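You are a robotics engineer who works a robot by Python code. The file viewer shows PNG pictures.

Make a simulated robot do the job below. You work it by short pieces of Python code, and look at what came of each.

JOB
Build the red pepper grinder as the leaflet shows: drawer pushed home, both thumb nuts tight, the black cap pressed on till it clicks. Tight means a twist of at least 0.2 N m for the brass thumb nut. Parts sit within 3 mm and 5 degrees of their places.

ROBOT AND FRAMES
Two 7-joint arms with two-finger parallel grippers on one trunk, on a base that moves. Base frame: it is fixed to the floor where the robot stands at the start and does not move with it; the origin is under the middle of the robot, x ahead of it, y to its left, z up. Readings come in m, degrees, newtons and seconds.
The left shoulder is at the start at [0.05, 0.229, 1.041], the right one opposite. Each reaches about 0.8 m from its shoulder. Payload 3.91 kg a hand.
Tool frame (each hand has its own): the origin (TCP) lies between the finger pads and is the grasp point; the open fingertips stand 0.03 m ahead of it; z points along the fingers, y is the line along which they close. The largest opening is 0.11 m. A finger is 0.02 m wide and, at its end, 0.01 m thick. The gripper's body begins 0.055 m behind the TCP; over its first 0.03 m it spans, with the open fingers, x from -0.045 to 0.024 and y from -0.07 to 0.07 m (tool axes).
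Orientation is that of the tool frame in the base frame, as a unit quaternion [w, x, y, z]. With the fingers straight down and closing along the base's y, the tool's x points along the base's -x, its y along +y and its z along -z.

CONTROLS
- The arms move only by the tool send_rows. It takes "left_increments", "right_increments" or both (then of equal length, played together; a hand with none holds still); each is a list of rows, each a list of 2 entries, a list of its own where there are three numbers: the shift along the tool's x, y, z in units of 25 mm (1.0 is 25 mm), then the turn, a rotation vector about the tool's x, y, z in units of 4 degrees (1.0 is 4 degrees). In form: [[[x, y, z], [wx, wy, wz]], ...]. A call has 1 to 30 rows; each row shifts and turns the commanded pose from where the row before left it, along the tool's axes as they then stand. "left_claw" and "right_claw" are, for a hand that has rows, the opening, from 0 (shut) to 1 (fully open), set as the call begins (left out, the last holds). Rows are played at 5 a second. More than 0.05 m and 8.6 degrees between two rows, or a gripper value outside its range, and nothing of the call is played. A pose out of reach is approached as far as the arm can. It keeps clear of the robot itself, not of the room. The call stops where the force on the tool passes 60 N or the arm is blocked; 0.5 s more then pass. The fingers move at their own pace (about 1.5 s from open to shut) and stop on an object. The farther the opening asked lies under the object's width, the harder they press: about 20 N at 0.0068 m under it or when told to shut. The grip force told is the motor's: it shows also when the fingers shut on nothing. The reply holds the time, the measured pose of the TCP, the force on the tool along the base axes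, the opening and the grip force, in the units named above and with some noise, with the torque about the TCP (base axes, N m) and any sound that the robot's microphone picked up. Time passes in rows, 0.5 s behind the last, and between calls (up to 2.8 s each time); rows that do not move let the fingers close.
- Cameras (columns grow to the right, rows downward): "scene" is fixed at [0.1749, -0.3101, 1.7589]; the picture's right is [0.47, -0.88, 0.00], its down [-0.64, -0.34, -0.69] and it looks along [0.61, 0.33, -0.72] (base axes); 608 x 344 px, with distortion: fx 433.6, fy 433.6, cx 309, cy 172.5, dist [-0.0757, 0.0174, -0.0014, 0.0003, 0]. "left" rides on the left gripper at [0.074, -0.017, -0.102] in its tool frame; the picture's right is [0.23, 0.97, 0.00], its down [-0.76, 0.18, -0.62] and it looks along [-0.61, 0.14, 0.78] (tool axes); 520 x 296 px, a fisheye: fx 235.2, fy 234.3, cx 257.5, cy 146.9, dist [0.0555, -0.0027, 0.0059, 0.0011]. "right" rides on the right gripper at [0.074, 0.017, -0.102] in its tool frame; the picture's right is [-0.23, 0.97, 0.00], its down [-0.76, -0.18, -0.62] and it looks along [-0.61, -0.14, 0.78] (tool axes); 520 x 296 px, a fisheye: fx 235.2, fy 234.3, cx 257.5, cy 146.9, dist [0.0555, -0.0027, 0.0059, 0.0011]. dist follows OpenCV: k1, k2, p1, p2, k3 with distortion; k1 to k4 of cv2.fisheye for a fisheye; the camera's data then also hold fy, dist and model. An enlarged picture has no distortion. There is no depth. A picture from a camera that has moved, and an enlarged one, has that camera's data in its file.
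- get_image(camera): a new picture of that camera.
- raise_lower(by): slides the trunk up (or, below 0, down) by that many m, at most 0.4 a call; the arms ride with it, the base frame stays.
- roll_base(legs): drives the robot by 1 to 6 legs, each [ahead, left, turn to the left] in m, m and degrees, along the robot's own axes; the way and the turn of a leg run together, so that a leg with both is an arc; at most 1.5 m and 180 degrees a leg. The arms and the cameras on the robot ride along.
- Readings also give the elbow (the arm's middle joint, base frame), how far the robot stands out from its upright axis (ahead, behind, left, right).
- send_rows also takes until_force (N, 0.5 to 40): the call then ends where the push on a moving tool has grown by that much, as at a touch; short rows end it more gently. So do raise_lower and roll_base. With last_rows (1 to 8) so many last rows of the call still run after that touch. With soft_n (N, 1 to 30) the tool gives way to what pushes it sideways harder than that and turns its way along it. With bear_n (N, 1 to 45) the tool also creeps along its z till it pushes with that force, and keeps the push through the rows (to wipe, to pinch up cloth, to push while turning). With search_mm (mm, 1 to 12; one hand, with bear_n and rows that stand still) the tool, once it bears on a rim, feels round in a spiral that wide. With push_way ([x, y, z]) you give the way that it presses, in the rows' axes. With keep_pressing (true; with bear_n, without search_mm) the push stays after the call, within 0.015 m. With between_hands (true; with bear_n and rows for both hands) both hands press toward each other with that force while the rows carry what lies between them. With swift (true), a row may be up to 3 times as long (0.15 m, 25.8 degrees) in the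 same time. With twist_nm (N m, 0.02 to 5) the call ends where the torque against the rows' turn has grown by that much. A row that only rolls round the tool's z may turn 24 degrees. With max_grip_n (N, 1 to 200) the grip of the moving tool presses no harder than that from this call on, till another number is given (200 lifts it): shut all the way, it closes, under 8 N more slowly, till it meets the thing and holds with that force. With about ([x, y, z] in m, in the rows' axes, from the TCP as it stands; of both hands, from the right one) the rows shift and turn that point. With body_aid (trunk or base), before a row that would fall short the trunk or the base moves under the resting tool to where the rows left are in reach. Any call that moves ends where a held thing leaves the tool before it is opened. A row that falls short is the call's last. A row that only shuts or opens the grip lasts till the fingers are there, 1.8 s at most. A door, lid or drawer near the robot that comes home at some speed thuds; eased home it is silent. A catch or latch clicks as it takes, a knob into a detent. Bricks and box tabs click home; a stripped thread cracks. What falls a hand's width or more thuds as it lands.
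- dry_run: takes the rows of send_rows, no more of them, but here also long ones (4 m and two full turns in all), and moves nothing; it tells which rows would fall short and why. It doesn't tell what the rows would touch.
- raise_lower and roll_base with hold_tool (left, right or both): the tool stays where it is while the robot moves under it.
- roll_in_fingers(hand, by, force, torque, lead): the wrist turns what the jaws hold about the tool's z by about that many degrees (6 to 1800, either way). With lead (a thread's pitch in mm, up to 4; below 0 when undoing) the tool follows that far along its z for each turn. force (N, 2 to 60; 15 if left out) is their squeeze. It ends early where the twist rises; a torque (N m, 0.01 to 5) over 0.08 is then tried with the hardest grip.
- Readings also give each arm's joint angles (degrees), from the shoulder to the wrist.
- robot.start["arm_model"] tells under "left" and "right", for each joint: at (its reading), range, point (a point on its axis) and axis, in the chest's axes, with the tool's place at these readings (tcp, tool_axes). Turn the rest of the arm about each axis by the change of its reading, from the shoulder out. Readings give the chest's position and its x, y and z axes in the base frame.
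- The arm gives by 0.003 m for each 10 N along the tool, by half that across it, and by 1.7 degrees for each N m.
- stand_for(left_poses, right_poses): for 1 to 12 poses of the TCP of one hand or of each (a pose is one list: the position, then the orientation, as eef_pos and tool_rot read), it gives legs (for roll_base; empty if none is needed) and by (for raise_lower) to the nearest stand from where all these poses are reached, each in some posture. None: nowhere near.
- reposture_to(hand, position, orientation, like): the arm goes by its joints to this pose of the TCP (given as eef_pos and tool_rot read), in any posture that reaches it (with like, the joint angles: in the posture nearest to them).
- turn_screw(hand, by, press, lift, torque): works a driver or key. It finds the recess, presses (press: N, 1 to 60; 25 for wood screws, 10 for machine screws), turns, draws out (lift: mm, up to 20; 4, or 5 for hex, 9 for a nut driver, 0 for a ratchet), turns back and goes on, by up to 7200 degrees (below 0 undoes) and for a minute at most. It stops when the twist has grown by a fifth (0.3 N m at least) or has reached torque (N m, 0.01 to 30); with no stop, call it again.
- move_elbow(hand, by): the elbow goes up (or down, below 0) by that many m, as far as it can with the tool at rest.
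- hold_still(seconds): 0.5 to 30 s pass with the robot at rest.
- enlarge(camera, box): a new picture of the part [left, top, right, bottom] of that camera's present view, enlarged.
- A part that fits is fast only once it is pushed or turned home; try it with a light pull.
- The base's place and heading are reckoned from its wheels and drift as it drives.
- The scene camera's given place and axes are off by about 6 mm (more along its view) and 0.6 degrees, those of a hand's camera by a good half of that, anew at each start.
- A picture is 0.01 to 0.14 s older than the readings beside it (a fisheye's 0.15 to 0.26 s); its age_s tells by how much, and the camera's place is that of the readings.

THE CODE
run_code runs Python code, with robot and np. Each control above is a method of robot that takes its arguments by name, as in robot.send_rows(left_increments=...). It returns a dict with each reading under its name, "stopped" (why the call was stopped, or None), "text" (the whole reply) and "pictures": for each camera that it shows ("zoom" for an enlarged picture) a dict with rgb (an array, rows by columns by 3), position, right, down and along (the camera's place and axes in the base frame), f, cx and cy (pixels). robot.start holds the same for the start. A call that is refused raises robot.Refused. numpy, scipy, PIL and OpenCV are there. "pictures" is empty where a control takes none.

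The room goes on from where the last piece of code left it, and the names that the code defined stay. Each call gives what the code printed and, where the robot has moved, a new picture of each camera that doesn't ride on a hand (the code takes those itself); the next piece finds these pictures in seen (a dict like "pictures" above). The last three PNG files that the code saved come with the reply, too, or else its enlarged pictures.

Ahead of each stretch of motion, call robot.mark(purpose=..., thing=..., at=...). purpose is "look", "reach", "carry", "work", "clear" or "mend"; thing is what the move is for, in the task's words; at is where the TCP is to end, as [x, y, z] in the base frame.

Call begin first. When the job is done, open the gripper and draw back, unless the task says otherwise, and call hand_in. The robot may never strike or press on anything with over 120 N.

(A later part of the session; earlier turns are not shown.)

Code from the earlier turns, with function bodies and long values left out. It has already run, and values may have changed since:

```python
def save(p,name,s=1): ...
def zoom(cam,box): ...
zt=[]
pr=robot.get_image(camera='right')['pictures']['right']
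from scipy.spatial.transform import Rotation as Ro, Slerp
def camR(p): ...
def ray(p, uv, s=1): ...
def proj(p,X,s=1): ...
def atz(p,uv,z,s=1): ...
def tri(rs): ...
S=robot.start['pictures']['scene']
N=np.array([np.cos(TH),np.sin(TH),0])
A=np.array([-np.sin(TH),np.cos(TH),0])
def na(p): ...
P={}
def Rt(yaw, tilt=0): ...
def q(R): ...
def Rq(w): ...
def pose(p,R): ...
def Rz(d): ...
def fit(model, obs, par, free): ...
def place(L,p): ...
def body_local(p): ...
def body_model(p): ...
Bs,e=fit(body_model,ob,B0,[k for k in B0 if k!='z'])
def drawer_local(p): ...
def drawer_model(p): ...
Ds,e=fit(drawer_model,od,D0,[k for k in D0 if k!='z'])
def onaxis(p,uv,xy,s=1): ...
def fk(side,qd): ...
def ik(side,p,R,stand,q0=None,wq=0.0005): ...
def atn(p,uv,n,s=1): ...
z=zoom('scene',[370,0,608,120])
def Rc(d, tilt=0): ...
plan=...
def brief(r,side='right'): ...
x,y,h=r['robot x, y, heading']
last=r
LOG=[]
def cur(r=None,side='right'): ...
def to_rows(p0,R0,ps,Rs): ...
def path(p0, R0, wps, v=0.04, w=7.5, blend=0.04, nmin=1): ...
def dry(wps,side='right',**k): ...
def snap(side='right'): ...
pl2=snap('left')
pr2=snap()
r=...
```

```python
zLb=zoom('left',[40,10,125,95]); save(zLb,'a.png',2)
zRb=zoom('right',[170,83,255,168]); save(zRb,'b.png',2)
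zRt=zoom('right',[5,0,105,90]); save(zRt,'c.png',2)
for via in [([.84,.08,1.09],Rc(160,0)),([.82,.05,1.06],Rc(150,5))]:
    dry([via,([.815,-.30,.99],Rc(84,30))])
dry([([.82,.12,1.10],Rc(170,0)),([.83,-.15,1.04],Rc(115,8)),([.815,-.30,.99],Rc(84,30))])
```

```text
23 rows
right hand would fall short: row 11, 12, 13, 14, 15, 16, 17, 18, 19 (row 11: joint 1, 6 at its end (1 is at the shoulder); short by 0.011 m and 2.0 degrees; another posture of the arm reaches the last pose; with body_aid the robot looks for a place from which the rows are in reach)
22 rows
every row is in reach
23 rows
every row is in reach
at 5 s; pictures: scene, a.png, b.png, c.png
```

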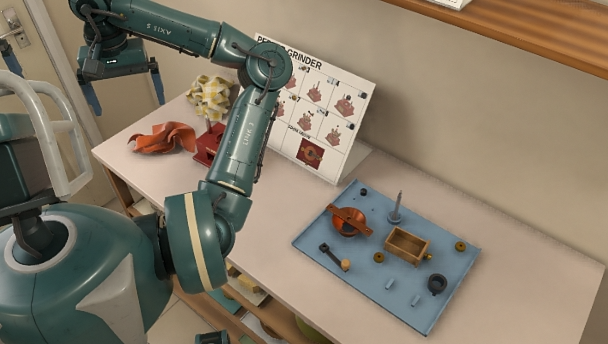

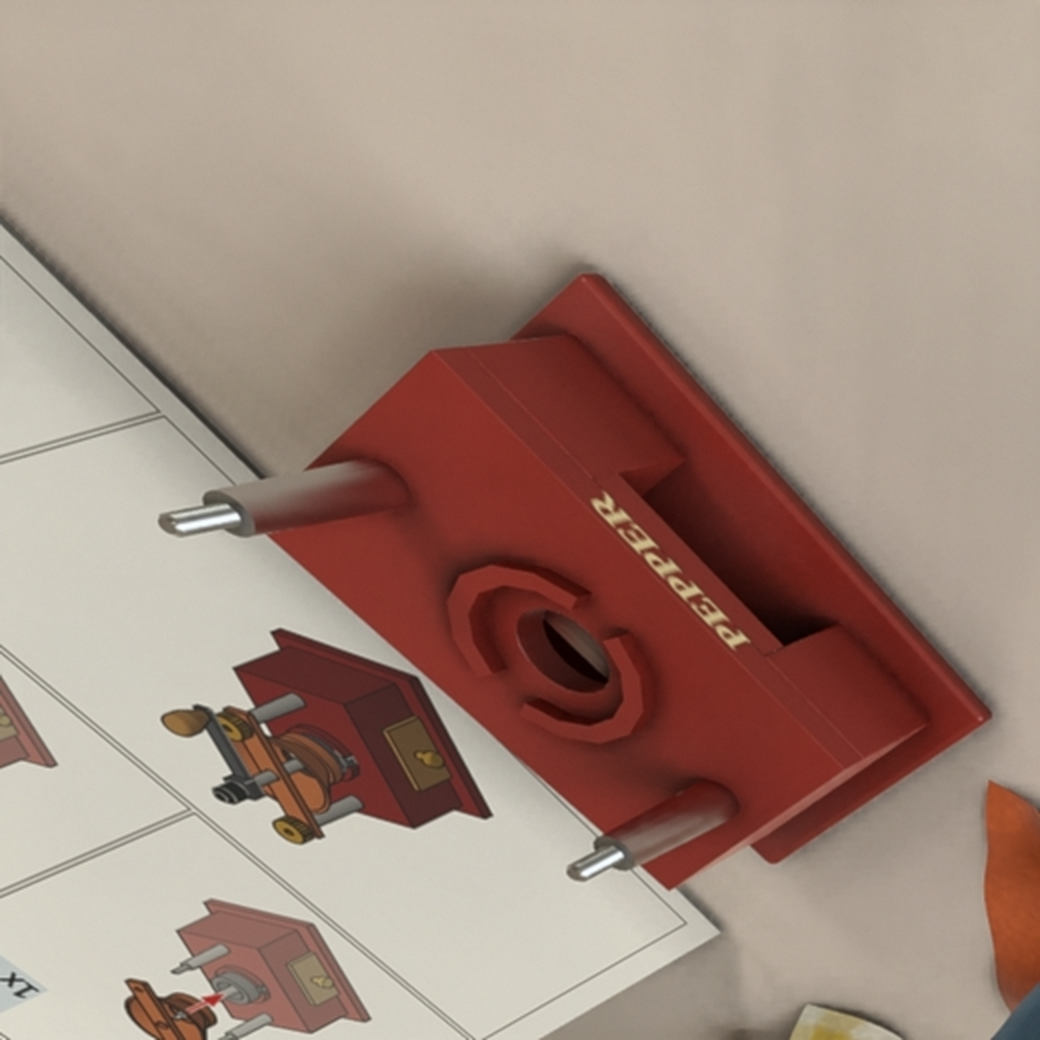

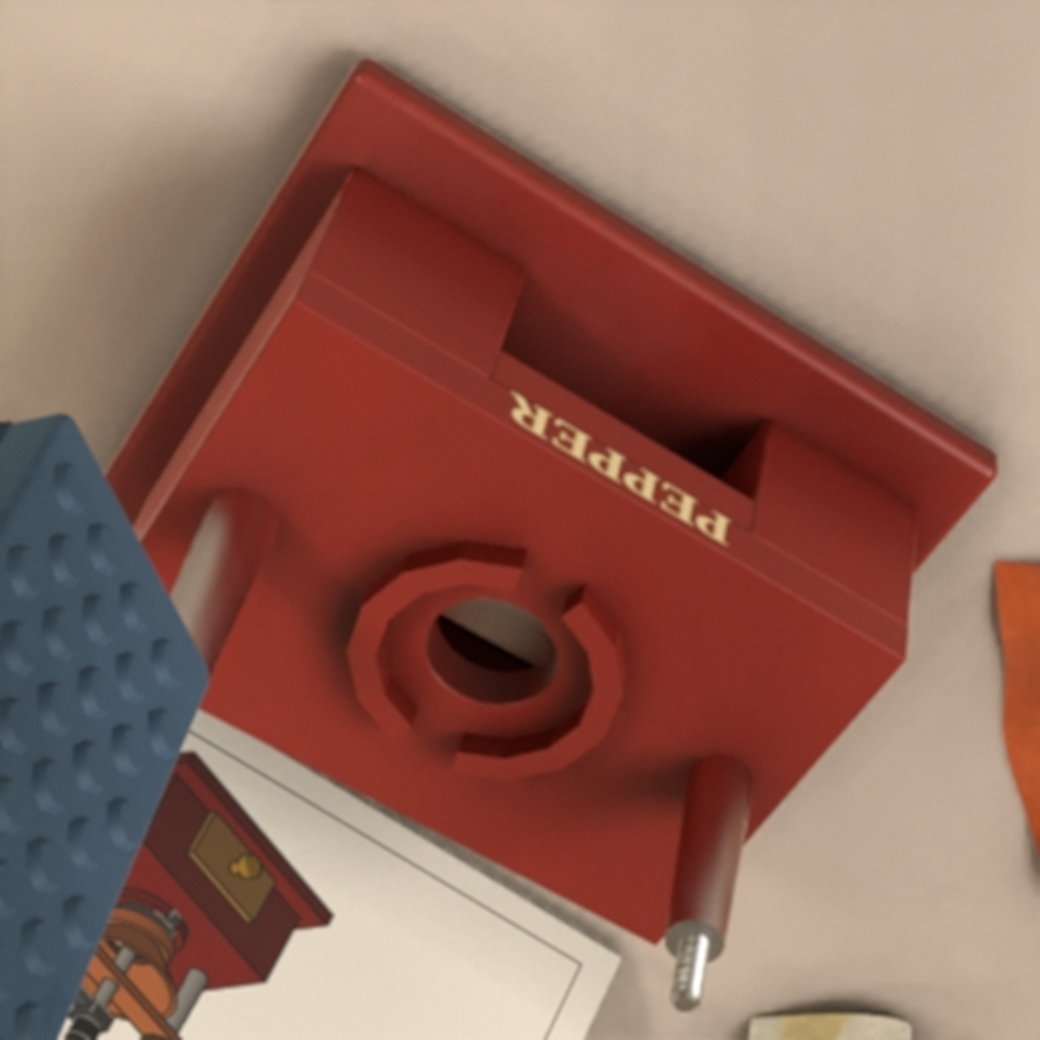

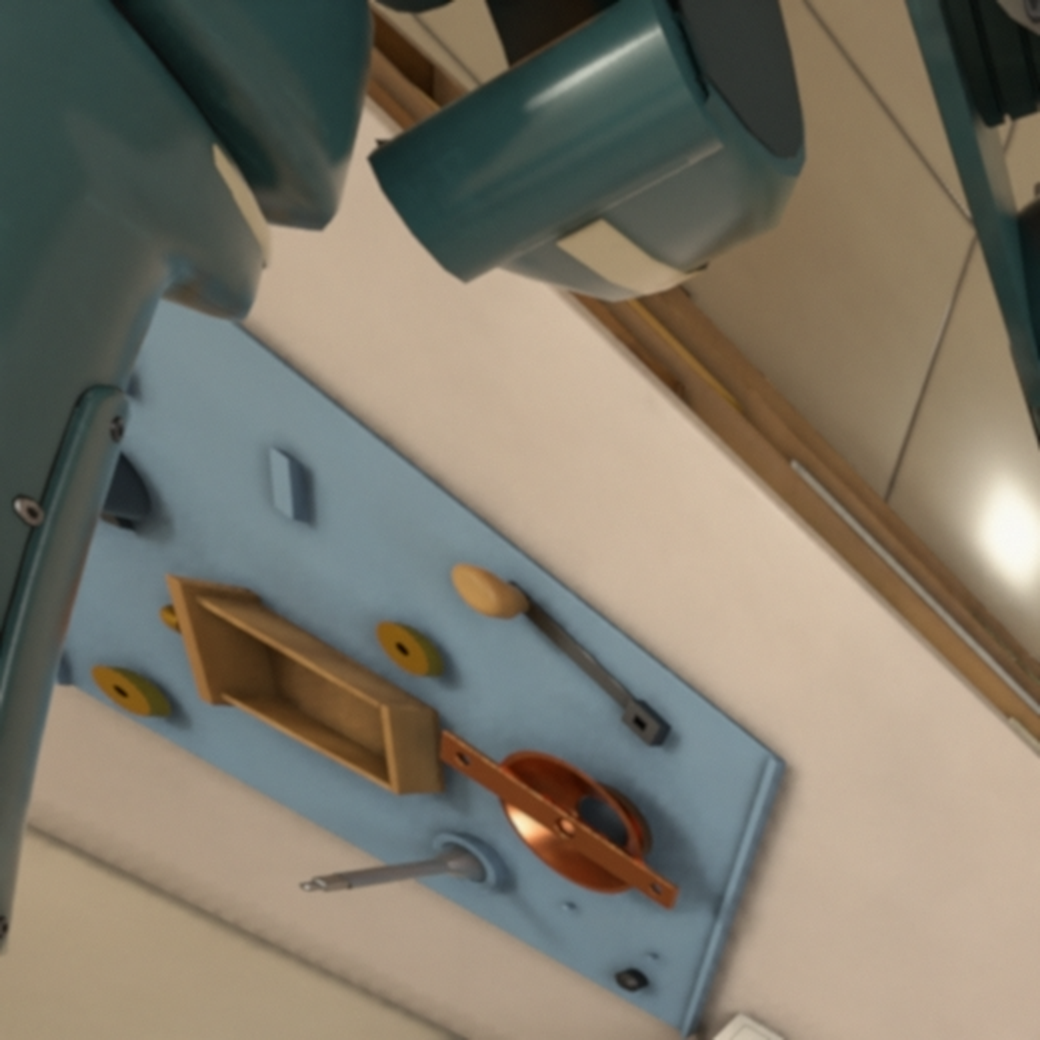

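```python
for n,uv in dict(crank=(640,722),nutA=(402,648),nutB=(121,691),hopper=(566,825),cap=(629,980)).items(): print(n,atz(zRt,uv,P[n][2],2)-P[n])
oR=[(zRb,2,n,uv) for n,uv in dict(FL=(904,659),FR=(294,300),BL=(657,945),FRb=(354,167),OTR=(502,351),OTL=(754,499),OBR=(524,268),OBL=(767,420),SL=(695,942),TL=(684,1000),C=(490,651)).items()]
oL=[(zLb,2,n,uv) for n,uv in dict(FL=(840,773),FR=(431,351),BL=(669,889),FRb=(567,335),FLb=(929,722),OTR=(619,474),OTL=(780,647),OBR=(684,461),OBL=(835,625),SL=(615,852),TL=(575,872),SR=(225,513),TR=(168,523),C=(563,652)).items()]
fit(body_model,oR,Bs,['x','y','z','yaw']);fit(body_model,oL,Bs,['x','y','z','yaw'])
CMD={}
def go(wps,side='right',claw=None,start=None,v=0.04,w=7.5,blend=0.04,nmin=1,tail=0,show=True,**kw):
    global last
    p0,R0=start or CMD.get(side) or cur(side=side)
    rows=path(p0,R0,wps,v,w,blend,nmin)+[[[0,0,0],[0,0,0]]]*tail
    if claw is not None: kw[side+'_claw']=claw
    for i in range(0,len(rows),30):
        r=robot.send_rows(**{side+'_increments':rows[i:i+30]},**kw); last=r; LOG.append(r)
        if r['stopped']: break
    if r['stopped'] or 'bear_n' in kw or 'soft_n' in kw: CMD[side]=None
    else: CMD[side]=(np.array(wps[-1][0],float),wps[-1][1])
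    if show:
        brief(r,side); p,R=cur(r,side); print('    off aim mm',((p-wps[-1][0])*1000).round(1),'deg',(R*wps[-1][1].inv()).as_rotvec(degrees=True).round(2))
    return r
robot.mark(purpose='reach',thing='drawer',at=[0.818,-0.308,0.876])
r=go([([.82,.12,1.10],Rc(170,0)),([.83,-.15,1.04],Rc(115,8)),([.815,-.325,.965],Rc(84.3,30))],claw=0.4,tail=1)
pd1=snap(); rd1=last; save(pd1,'a.png',2)
zd1=zoom('right',[170,-0,370,150]); save(zd1,'b.png',2)
```

```text
crank [-0.0089 -0.0021  0.    ]
nutA [-0.0084 -0.0003  0.    ]
nutB [-0.0094  0.005   0.    ]
hopper [-0.0124  0.0021  0.    ]
cap [-0.019   0.0054  0.    ]
{'x': 0.8903, 'y': 0.3492, 'z': 0.8879, 'yaw': -5.5108, 'd': 0.0514, 'w': 0.0721, 'h': 0.0588, 'ow': 0.0314, 'oh': 0.0347, 'py': 0.0582, 'sh': 0.0537, 'st': 0.0723, 'gox': 0.028, 'goy': 0.0071, 'gix': 0.0227, 'giy': 0.0055, 'ch': 0.0073} rms px 1.54
{'x': 0.8969, 'y': 0.3372, 'z': 0.892, 'yaw': -4.7017, 'd': 0.0514, 'w': 0.0721, 'h': 0.0588, 'ow': 0.0314, 'oh': 0.0347, 'py': 0.0582, 'sh': 0.0537, 'st': 0.0723, 'gox': 0.028, 'goy': 0.0071, 'gix': 0.0227, 'giy': 0.0055, 'ch': 0.0073} rms px 2.4
t 11.5 stop None pos [0.813, -0.3251, 0.9659] F [0.1, 0.1, 0.2] T [0.01, -0.01, 0.01] open 0.0441 grip 0.1 q [90.8, 123.0, -92.7, 47.8, -61.2, 100.8, -113.1] elb [0.558, -0.249, 1.1362]
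    {"right joints allow a turn about the tool's z of": [310.0, -60.0]}
    off aim mm [-2.  -0.1  0.9] deg [ 0.35 -0.08  0.31]
at 11 s; pictures: scene, a.png, b.png
```

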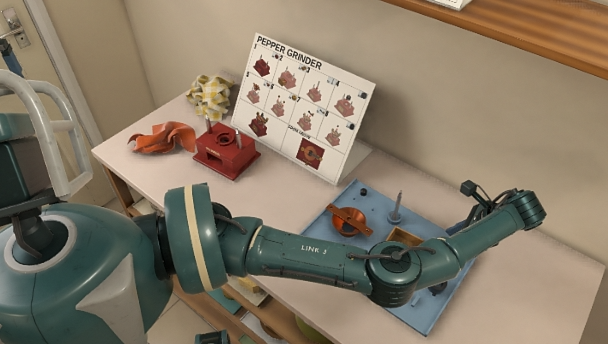

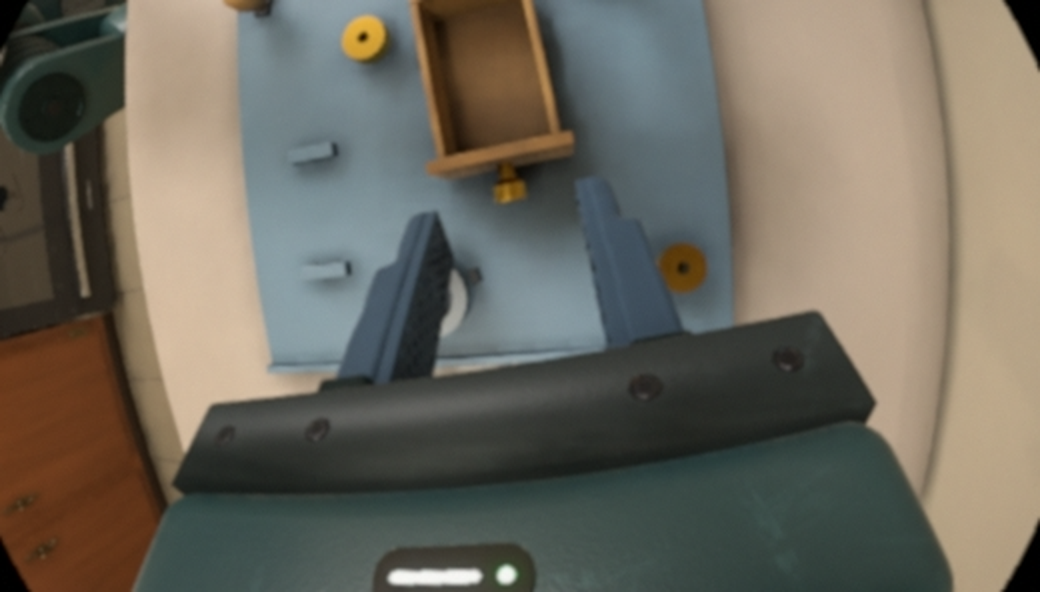

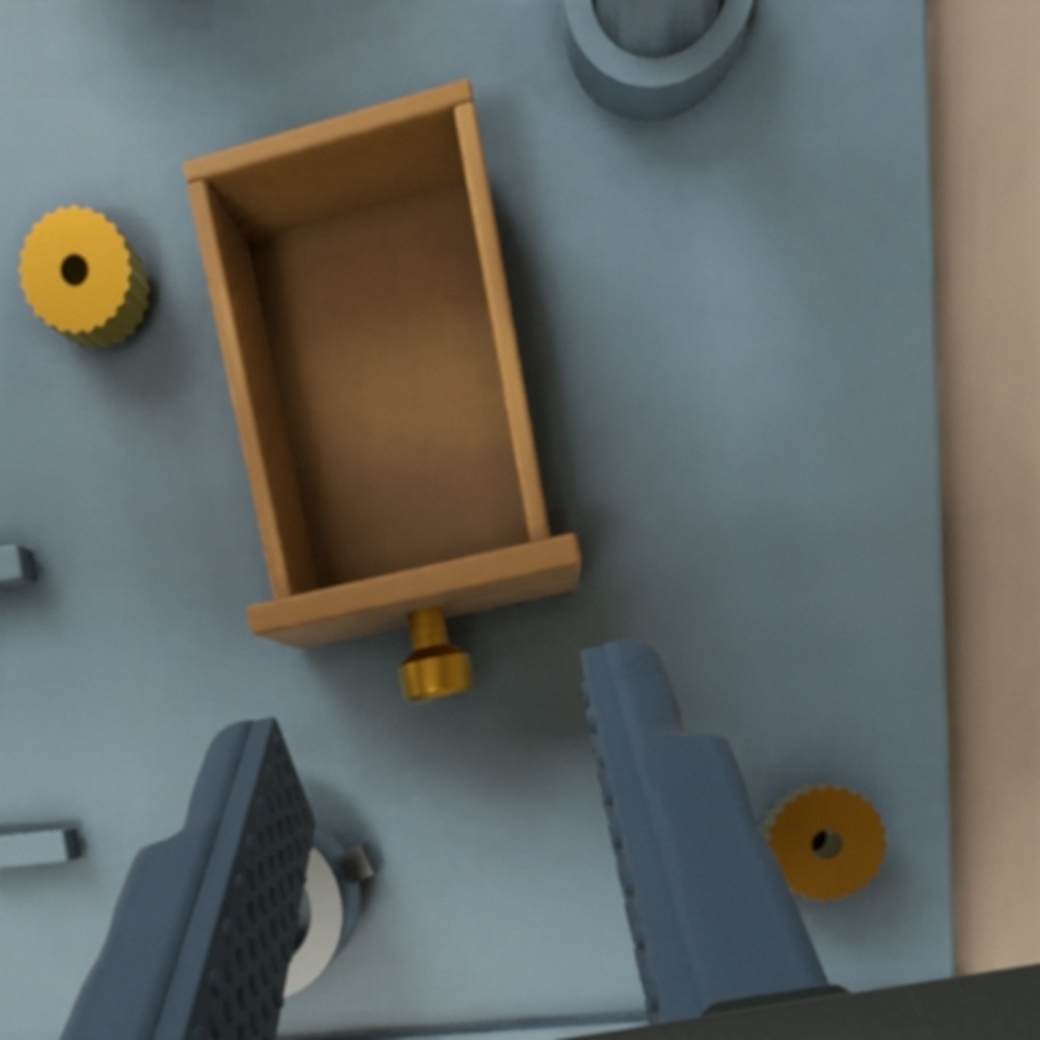

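```python
zf1=zoom('right',[195,75,325,165]); save(zf1,'a.png',2)
zf2=zoom('right',[80,100,450,270]); save(zf2,'b.png',2)
zd1b=zoom('right',[120,0,400,40]); save(zd1b,'c.png',2)
od1=[(zd1,2,n,uv) for n,uv in dict(RL=(184,163),RR=(470,79),PLi=(247,606),PRi=(575,532),PLo=(252,634),PRo=(581,560)).items()]
D1,e=fit(drawer_model,od1,Ds,['x','y','z','yaw']); print(e.T)
for n,uv,uv2 in [('nutA',(74,269),(402,648)),('nutB',(826,844),(121,691)),('RL',(184,163),(386,705)),('RR',(470,79),(397,793))]: print(n,tri([ray(zd1,uv,2),ray(zRt,uv2,2)]))
t,R=cur(); print(R.inv().apply(pd1['position']-t),(R.inv().as_matrix()@camR(pd1)).T.round(4).tolist())
```

```text
{'x': 0.8086, 'y': -0.2707, 'z': 0.8374, 'yaw': 84.2367, 'l': 0.0883, 'w': 0.0294, 'h': 0.0323, 'pw': 0.0348, 'ph': 0.0366, 'pt': 0.0055, 'kl': 0.0246, 'kz': 0.0198} rms px 0.7
[[ 0.5147 -1.3233 -0.3386  1.0928  0.2596 -0.1614]
 [-0.6254  0.3093  0.6214  0.5228 -1.1396  0.2692]]
nutA (array([ 0.7559, -0.1838,  0.8578]), [0.5, 0.5])
nutB (array([ 0.8799, -0.3509,  0.8555]), [1.4, 1.4])
RL (array([ 0.7891, -0.1831,  0.8748]), [0.0, 0.0])
RR (array([ 0.8466, -0.1887,  0.8745]), [0.0, 0.0])
[ 0.073   0.0161 -0.0996] [[-0.2286, 0.9736, 0.0007], [-0.7623, -0.1786, -0.622], [-0.6054, -0.1427, 0.7831]]
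at 11 s; pictures: a.png, b.png, c.png
```

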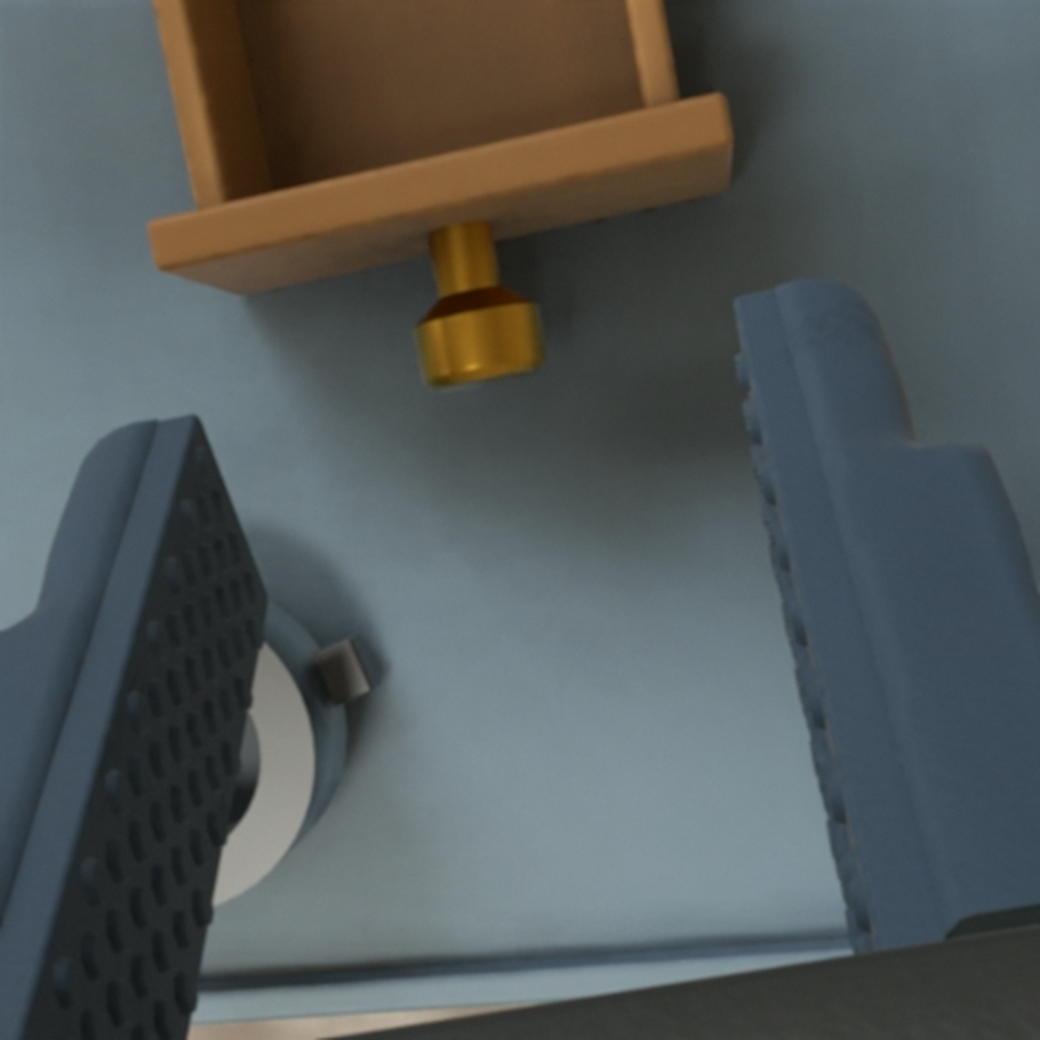

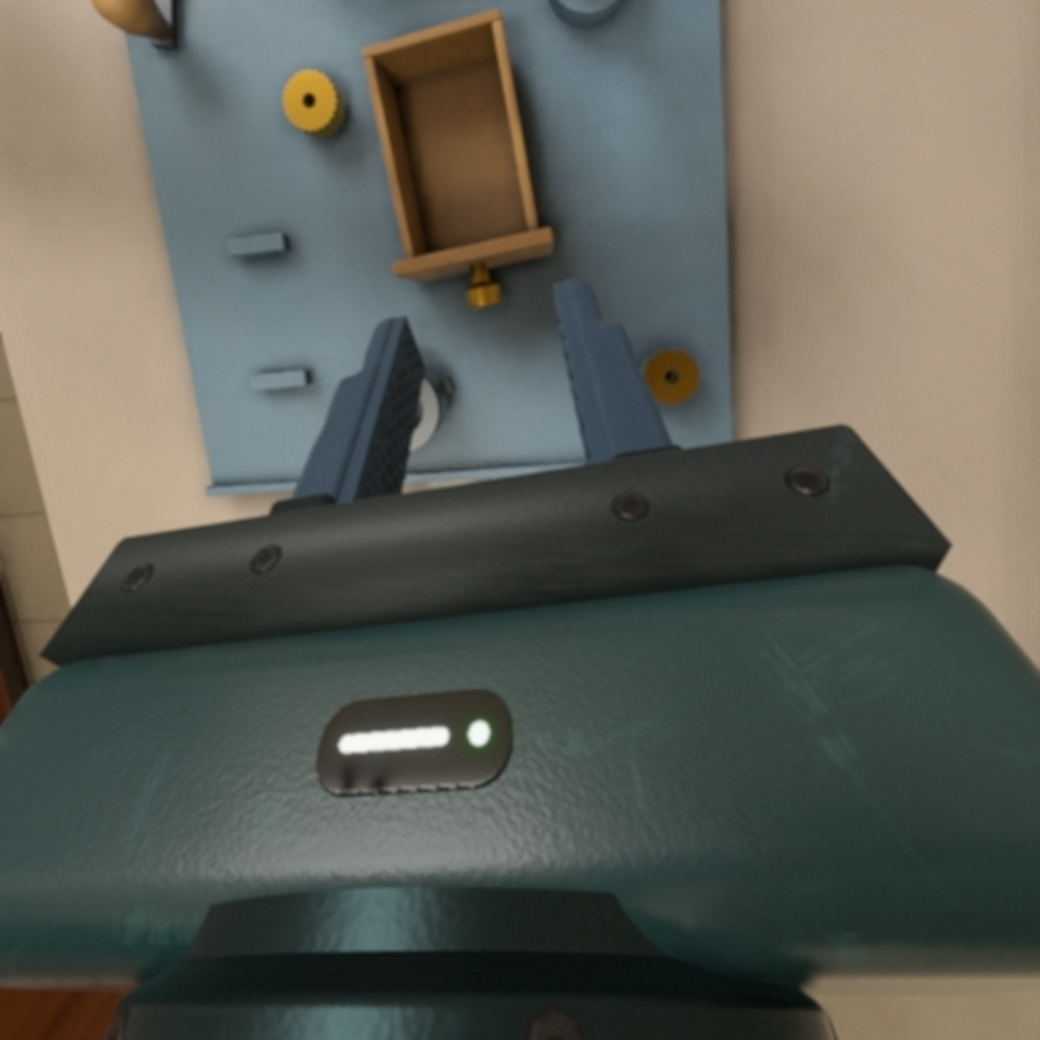

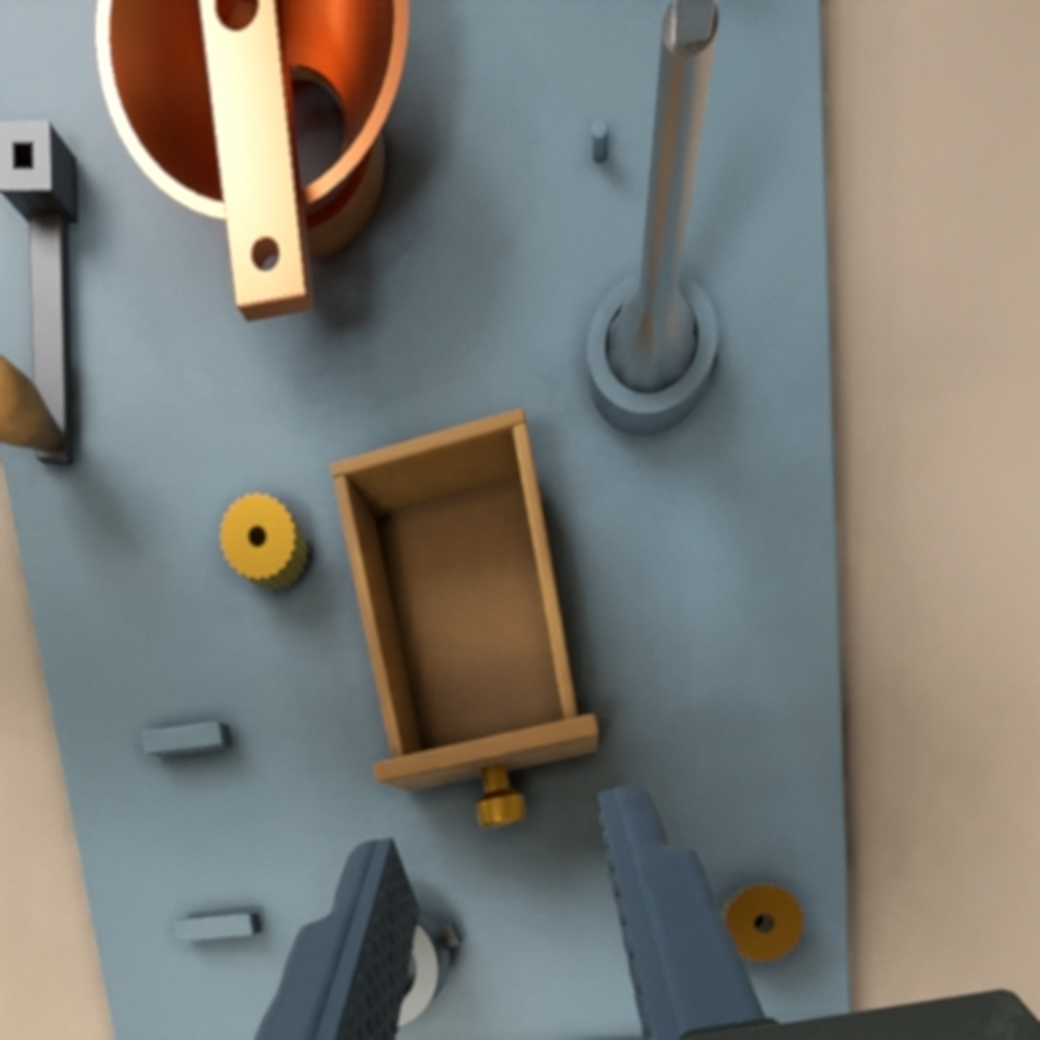

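```python
PAIRS=[(pr,robot.start),(pd1,rd1)]
_m=[(np.array([0.0744,0.0184,-0.1021]),Ro.from_matrix(np.array([[-0.2266,0.974,-0.0001],[-0.7617,-0.1774,-0.6232],[-0.6069,-0.1412,0.7822]]).T))]
def mount():
    L=list(_m)
    for p,r in PAIRS:
        t,R=cur(r); L.append((R.inv().apply(p['position']-t),R.inv()*Ro.from_matrix(camR(p))))
    return np.mean([a for a,_ in L],0),Ro.concatenate([b for _,b in L]).mean(),np.std([a for a,_ in L],0)
MT=np.array([0.074,0.017,-0.102]); MR=mount()[1]; print(MR.as_matrix().T)
def toolpose(p):
    p=p.get('main',p); R=Ro.from_matrix(camR(p))*MR.inv(); return np.array(p['position'])-R.apply(MT),R
for z in (zRb,zRt): z['main']=pr2
for z in (zd1,zf1,zf2,zd1b): z['main']=pd1
CAL=np.zeros(6)
def cor(p,c=None):
    c=CAL if c is None else c; t,R=toolpose(p); dR=R*Ro.from_rotvec(c[3:],degrees=True)*R.inv(); o=dict(p)
    o['position']=np.array(p['position'])+R.apply(c[:3]/1000)
    for k in ('right','down','along'): o[k]=dR.apply(p[k])
    return o
def intool(p,c=None):
    t,R=toolpose(p); o=cor(p,c); o['position']=R.inv().apply(o['position']-t)
    for k in ('right','down','along'): o[k]=R.inv().apply(o[k])
    return o
FO=[(zf1,.0441,1,-1,(195,415)),(zf1,.0441,-1,-1,(268,600)),(zf1,.0441,1,1,(733,299)),(zRb,.1101,1,-1,(66,414)),(zRb,.1101,-1,-1,(208,685))]
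for p,o,sx,sy,uv in FO: print(atz(intool(p),uv,0.03,2)*1000,o*500)
print(atz(intool(pr),(682,163),0.03,2)*1000)
def aty(p,uv,y,s=2):
    o,d=ray(p,uv,s); return o+d*(y-o[1])/d[1]
print([aty(intool(zf1),uv,-.022)*1000 for uv in [(195,415),(26,1038),(268,600),(187,1038)]])
print([aty(intool(zRb),uv,-.055)*1000 for uv in [(66,414),(208,685),(54,1038)]])
```

```text
[[-0.2278  0.9737 -0.0012]
 [-0.7612 -0.1789 -0.6234]
 [-0.6072 -0.1411  0.7819]]
[ 10.3674 -23.4389  30.    ] 22.05
[ -8.5379 -23.2059  30.    ] 22.05
[10.3888 21.2164 30.    ] 22.05
[ 10.4379 -55.6841  30.    ] 55.050000000000004
[ -8.988  -55.8875  30.    ] 55.050000000000004
[10.2968 54.8994 30.    ]
[array([ 12.6315, -22.    ,  25.3033]), array([ 12.5641, -22.    , -40.2352]), array([ -6.0624, -22.    ,  26.041 ]), array([ -5.559 , -22.    , -24.3834])]
[array([ 11.0361, -55.    ,  28.7577]), array([ -7.9775, -55.    ,  28.3927]), array([ -7.5166, -55.    ,  -2.4577])]
at 11 s; pictures: none, as the robot has not moved
```

```python
CAL=np.array([-0.85,1.0,0,0,0,0.])
print('tool',toolpose(pd1)[0],(toolpose(pd1)[1]*Rc(84.3,30).inv()).as_rotvec(degrees=True))
D1,e=fit(drawer_model,[(cor(a),b,c,d) for a,b,c,d in od1],Ds,['x','y','z','yaw'])
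def loc(p,X): return Rz(-p['yaw']).apply(np.array(X)-[p['x'],p['y'],p['z']])
def wor(p,X): return Rz(p['yaw']).apply(np.array(X,float))+[p['x'],p['y'],p['z']]
for uv in [(417,328),(540,305),(425,384),(544,362)]: print(loc(D1,atz(cor(zf1),uv,D1['z']+.018,2))*1000)
# knob height from the scene picture: rays against the drawer's middle plane
for uv in [(650,447),(712,477),(730,486)]:
    o,d=ray(zt[1],uv,2); ol=loc(Ds,o); dl=Rz(-Ds['yaw']).apply(d); print((ol-dl*ol[1]/dl[1])*1000)
```

```text
tool [ 0.812  -0.3244  0.9634] [ 0.4836 -0.0035  0.3177]
{'x': 0.8095, 'y': -0.2715, 'z': 0.837, 'yaw': 84.2367, 'l': 0.0883, 'w': 0.0294, 'h': 0.0323, 'pw': 0.0348, 'ph': 0.0366, 'pt': 0.0055, 'kl': 0.0246, 'kz': 0.0198} rms px 0.7
[-16.9205   7.9701  18.    ]
[-17.2848  -8.1565  18.    ]
[-24.0664   8.3507  18.    ]
[-24.3845  -7.3187  18.    ]
[-6.3149  0.     19.133 ]
[-20.4893   0.      19.6776]
[-24.596    0.      19.7388]
at 11 s; pictures: none, as the robot has not moved
```

```python
def look(box=None,name='a.png',rebase=True):
    global NOW
    p=snap(); NOW=p
    if not PAIRS or PAIRS[-1][1] is not last: PAIRS.append((p,last))
    t,R=toolpose(p)
    if CMD.get('right') is not None: print('tool',t,'vs aim mm',((t-CMD['right'][0])*1000).round(2),(R*CMD['right'][1].inv()).as_rotvec(degrees=True).round(2))
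    else: print('tool',t)
    if rebase or CMD.get('right') is None: CMD['right']=(t,R)
    if box is not None: return zr(box,name)
    return p
def zr(box,name=None):
    z=zoom('right',box); z['main']=NOW
    if name: save(z,name,2)
    return z
look()
Rg=Rc(D1['yaw'],30); G=wor(D1,[-.022,0,.0185])-Rg.apply([0,0,.021]); print(G)
r=go([(G+[0,0,.032]+Rz(D1['yaw']).apply([-.004,0,0]),Rg)],claw=0.3,v=0.025,tail=1)
zd2=look([150,0,370,120],'a.png'); zd2b=zr([110,60,420,160],'b.png')
```

```text
tool [ 0.812  -0.3244  0.9634] vs aim mm [-3.05  0.62 -1.63] [ 0.48 -0.    0.32]
[ 0.8062 -0.3039  0.8737]
t 12.7 stop None pos [0.8091, -0.3092, 0.9147] F [1.6, -4.9, 17.5] T [-0.02, -0.55, -0.19] open 0.0332 grip 1.0 q [96.4, 126.1, -102.1, 54.8, -61.1, 92.4, -111.7] elb [0.5406, -0.2547, 1.1164]
    {"right joints allow a turn about the tool's z of": [320.0, -60.0]}
    off aim mm [ 3.3 -1.4  9. ] deg [-0.41 -0.72 -0.56]
tool [ 0.8078 -0.3093  0.9154] vs aim mm [ 1.95 -1.46  9.74] [-0.29 -0.64 -0.5 ]
at 13 s; pictures: scene, a.png, b.png
```

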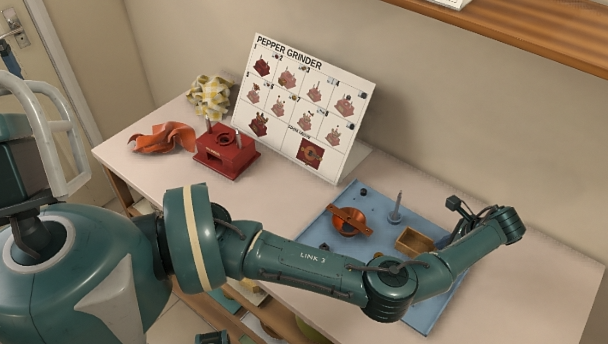

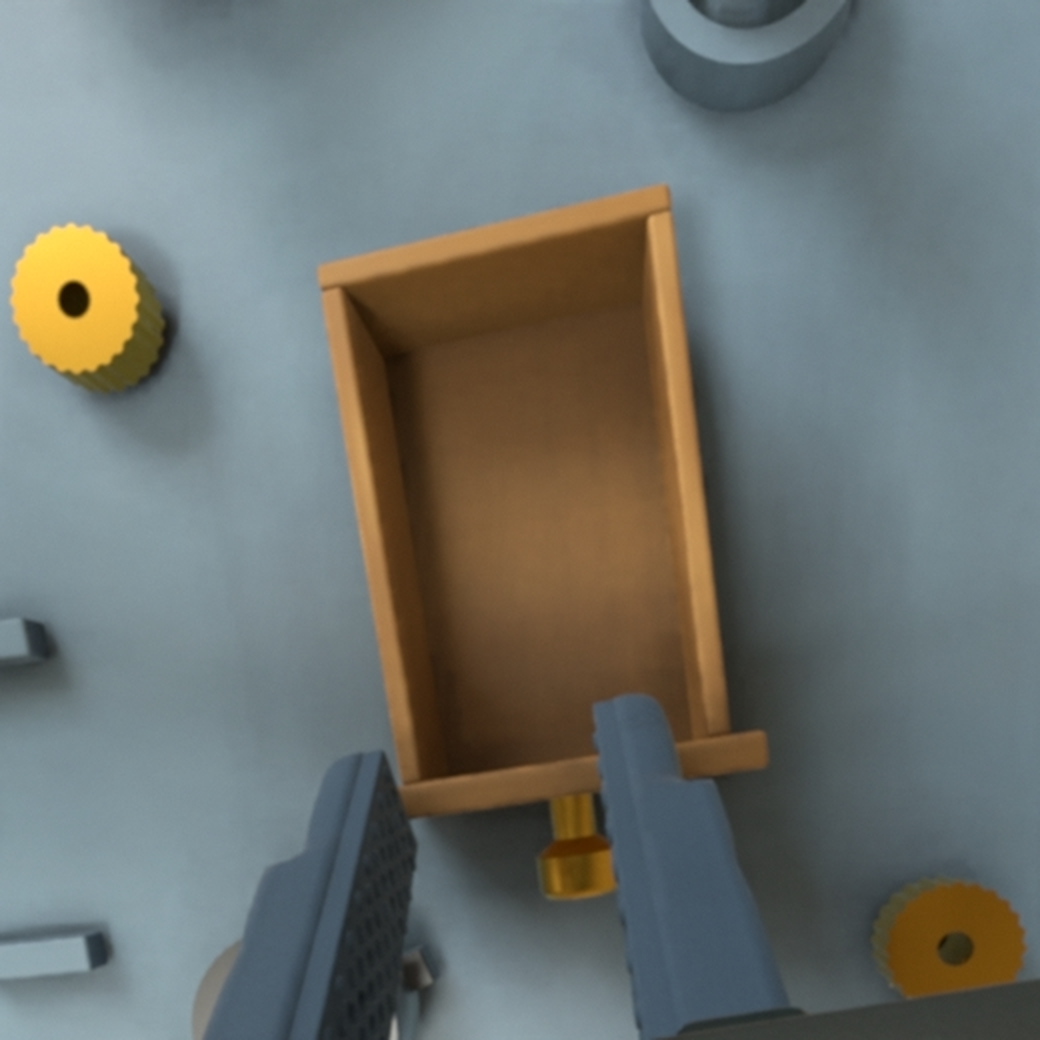

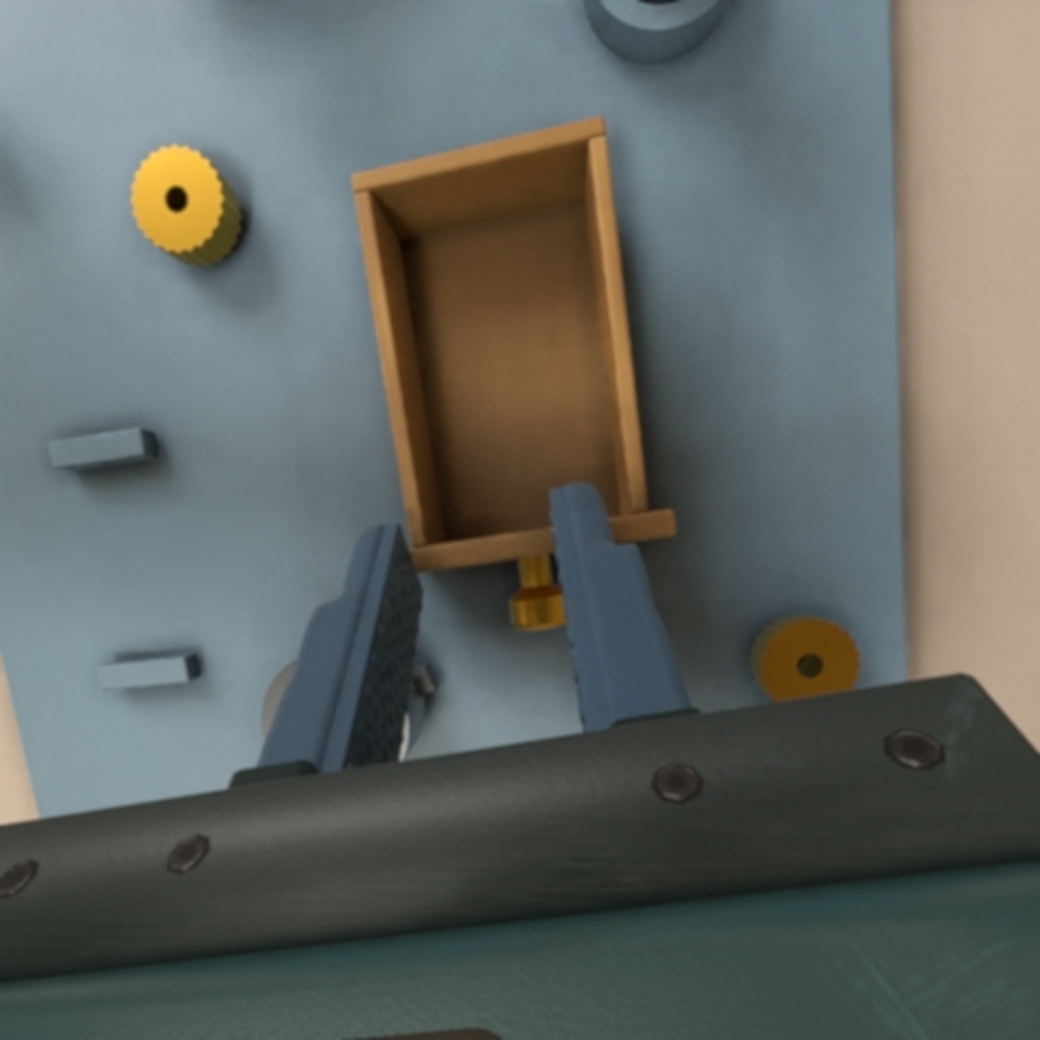

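```python
print(last['text'])
print(LOG[0]['chest position'])
z=zoom('scene',[385,185,535,300]); save(z,'a.png',2)
od2=[(zd2,2,n,uv) for n,uv in dict(RL=(317,266),RR=(668,183),PRi=(765,729),PRo=(769,768)).items()]
D2,e=fit(drawer_model,[(cor(a),b,c,d) for a,b,c,d in od2],Ds,['x','y','z','yaw']); print(e.T)
for n,uv,uv2 in [('nutA',(74,269),(74,299)),('nutB',(826,844),(955,948)),('RL',(184,163),(317,266)),('RR',(470,79),(668,183)),('PRi',(575,532),(765,729))]: print(n,tri([ray(cor(zd1),uv,2),ray(cor(zd2),uv2,2)]))
zd3=look([150,0,370,120],'b.png')
```

```text
t: 12.7
left_eef_pos: [0.4713, 0.5475, 1.3012]
left_tool_rot: [0.001, -0.378, 0.926, 0.0]
left_contact_force: [0.4, 0.5, -0.6]
left_ft_torque: [-0.03, 0.03, 0.0]
left_opening: 0.1102
left_gripper_force: 0.1
left_joint angles: [137.7, 26.0, -93.8, 76.9, -50.0, 114.9, -121.4]
left_elbow: [0.2141, 0.5985, 1.3549]
right_eef_pos: [0.8091, -0.3092, 0.9147]
right_tool_rot: [-0.166, 0.719, 0.646, 0.195]
right_contact_force: [1.6, -4.9, 17.5]
right_ft_torque: [-0.02, -0.55, -0.19]
right_opening: 0.0332
right_gripper_force: 1.0
right_joint angles: [96.4, 126.1, -102.1, 54.8, -61.1, 92.4, -111.7]
right_elbow: [0.5406, -0.2547, 1.1164]
right joints allow a turn about the tool's z of: [320.0, -60.0]
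trunk travel left (down, up): [-0.361, 0.142]
robot x, y, heading: [0.2768, 0.177, 44.4]
stands out: [0.443, 0.295, 0.413, 0.827]
chest position: [0.2782, 0.1778, 1.1423]
chest axes: [[0.7143, 0.6999, 0.0006], [-0.6999, 0.7143, -0.0017], [-0.0016, 0.0008, 1.0]]
[0.2798, 0.1782, 1.1416]
{'x': 0.8196, 'y': -0.2949, 'z': 0.8417, 'yaw': 80.8405, 'l': 0.0883, 'w': 0.0294, 'h': 0.0323, 'pw': 0.0348, 'ph': 0.0366, 'pt': 0.0055, 'kl': 0.0246, 'kz': 0.0198} rms px 1.84
[[-0.2796 -0.7281  0.7913  0.2586]
 [-1.453   1.3502  3.3073 -3.2868]]
nutA (array([ 0.7639, -0.1966,  0.8791]), [0.6, 0.6])
nutB (array([ 0.8787, -0.3505,  0.8624]), [0.9, 0.9])
RL (array([ 0.8413, -0.3572,  1.1508]), [4.1, 4.1])
RR (array([ 0.8341, -0.2792,  1.0159]), [6.2, 6.2])
PRi (array([ 0.8353, -0.298 ,  0.9931]), [1.6, 1.6])
tool [ 0.8078 -0.3093  0.9154] vs aim mm [0. 0. 0.] [0. 0. 0.]
at 13 s; pictures: a.png, b.png
```

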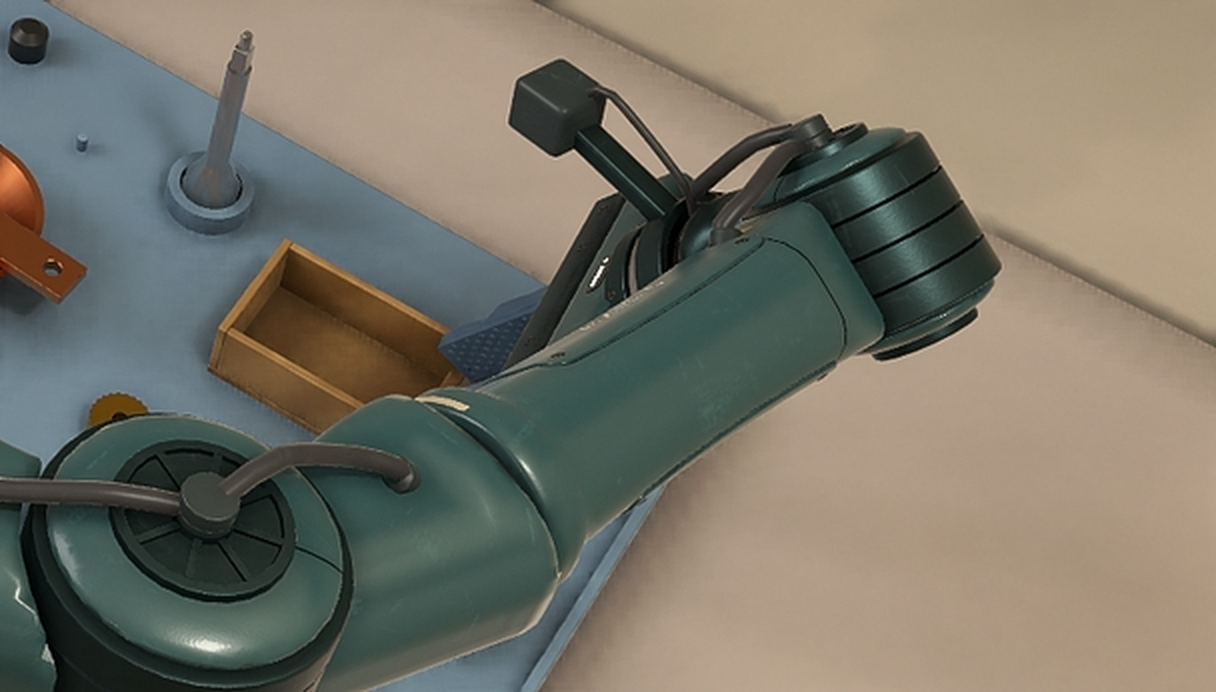

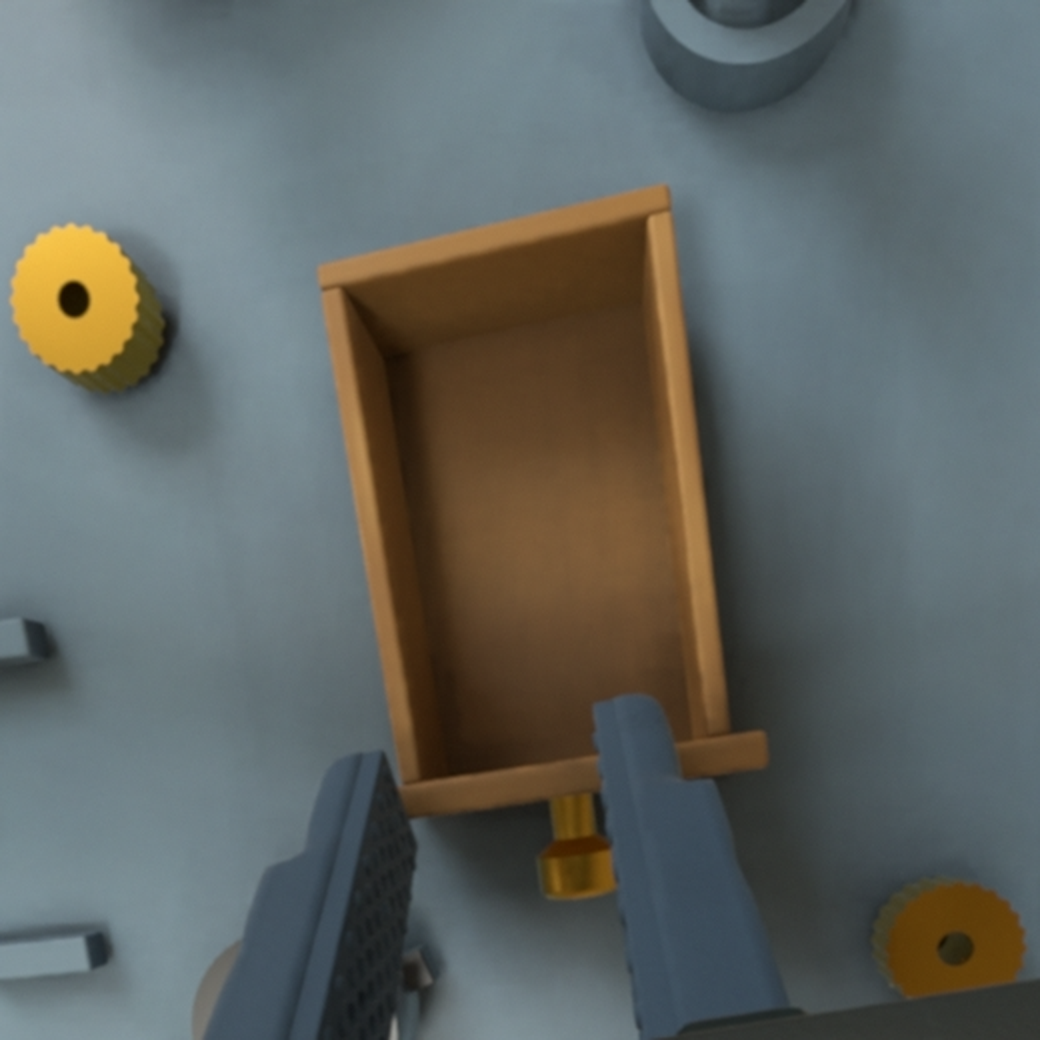

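```python
zs3=z
M=drawer_model(Ds)
for n in ['RL','RR','RLb','PRi','PRo']: print(n,proj(zs3,M[n],2))
t,R=toolpose(NOW)
for l in [(.0095,.0166,.03),(-.0095,.0166,.03),(0.074,0.017,-.102)]: 
    X=t+R.apply(l); print(l,X,proj(zs3,X,2),proj(zs3,X+[.011,-.006,.003],2))
M=drawer_model(D1)
for n in ['RL','RR','PRi','PRo','PLi']: print(n,M[n],proj(cor(zd2),M[n],2))
for uv,uv2 in [((74,269),(74,299)),((826,844),(955,948))]:
    X=atz(cor(zd1),uv,.852,2); print(X,proj(cor(zd2),X,2),uv2,atz(cor(zd2),uv2,.852,2))
print({k:v for k,v in zd2.items() if k not in('rgb','main')})
print({k:v for k,v in zd1.items() if k not in('rgb','main')})
z=zoom('scene',[400,225,460,270]); save(z,'a.png',2); zs4=z
save(NOW,'b.png',2)
```

```text
RL [[153.8416 332.2368]]
RR [[215.5949 238.4995]]
RLb [[144.29   375.3533]]
PRi [[413.1435 318.3142]]
PRo [[425.3471 324.3404]]
(0.0095, 0.0166, 0.03) [ 0.8271 -0.2881  0.8943] [[417.0959 350.6256]] [[440.9667 332.3454]]
(-0.0095, 0.0166, 0.03) [ 0.8254 -0.3045  0.8849] [[450.2783 382.7565]] [[474.0559 364.4046]]
(0.074, 0.017, -0.102) [ 0.8247 -0.2975  1.0409] [[521.766  136.6555]] [[548.2097 116.7777]]
RL [ 0.7891 -0.1808  0.8693] [[199.8904 180.4201]]
RR [ 0.8476 -0.1867  0.8693] [[531.8374  75.083 ]]
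PRi [ 0.8441 -0.275   0.8736] [[664.8977 608.1605]]
PRo [ 0.8436 -0.2805  0.8736] [[670.679  640.2298]]
PLi [ 0.7749 -0.268   0.8736] [[284.5674 697.5651]]
[ 0.7547 -0.1818  0.852 ] [[ 81.8246 312.1527]] (74, 299) [ 0.754  -0.1791  0.852 ]
[ 0.8801 -0.3527  0.852 ] [[942.0935 949.955 ]] (955, 948) [ 0.8826 -0.353   0.852 ]
{'position': array([ 0.8247, -0.2975,  1.0409]), 'right': array([ 0.9475, -0.3035, -0.1007]), 'down': array([-0.2856, -0.9448,  0.161 ]), 'along': array([-0.144 , -0.1238, -0.9818]), 'f': 459.5, 'cx': 253.1, 'cy': 461.1, 'age_s': 0.192}
{'position': array([ 0.8301, -0.314 ,  1.0888]), 'right': array([ 0.9509, -0.2874, -0.1153]), 'down': array([-0.2692, -0.9511,  0.1513]), 'along': array([-0.1531, -0.1128, -0.9818]), 'f': 510.7, 'cx': 223.4, 'cy': 450.6, 'age_s': 0.2}
at 13 s; pictures: a.png, b.png
```

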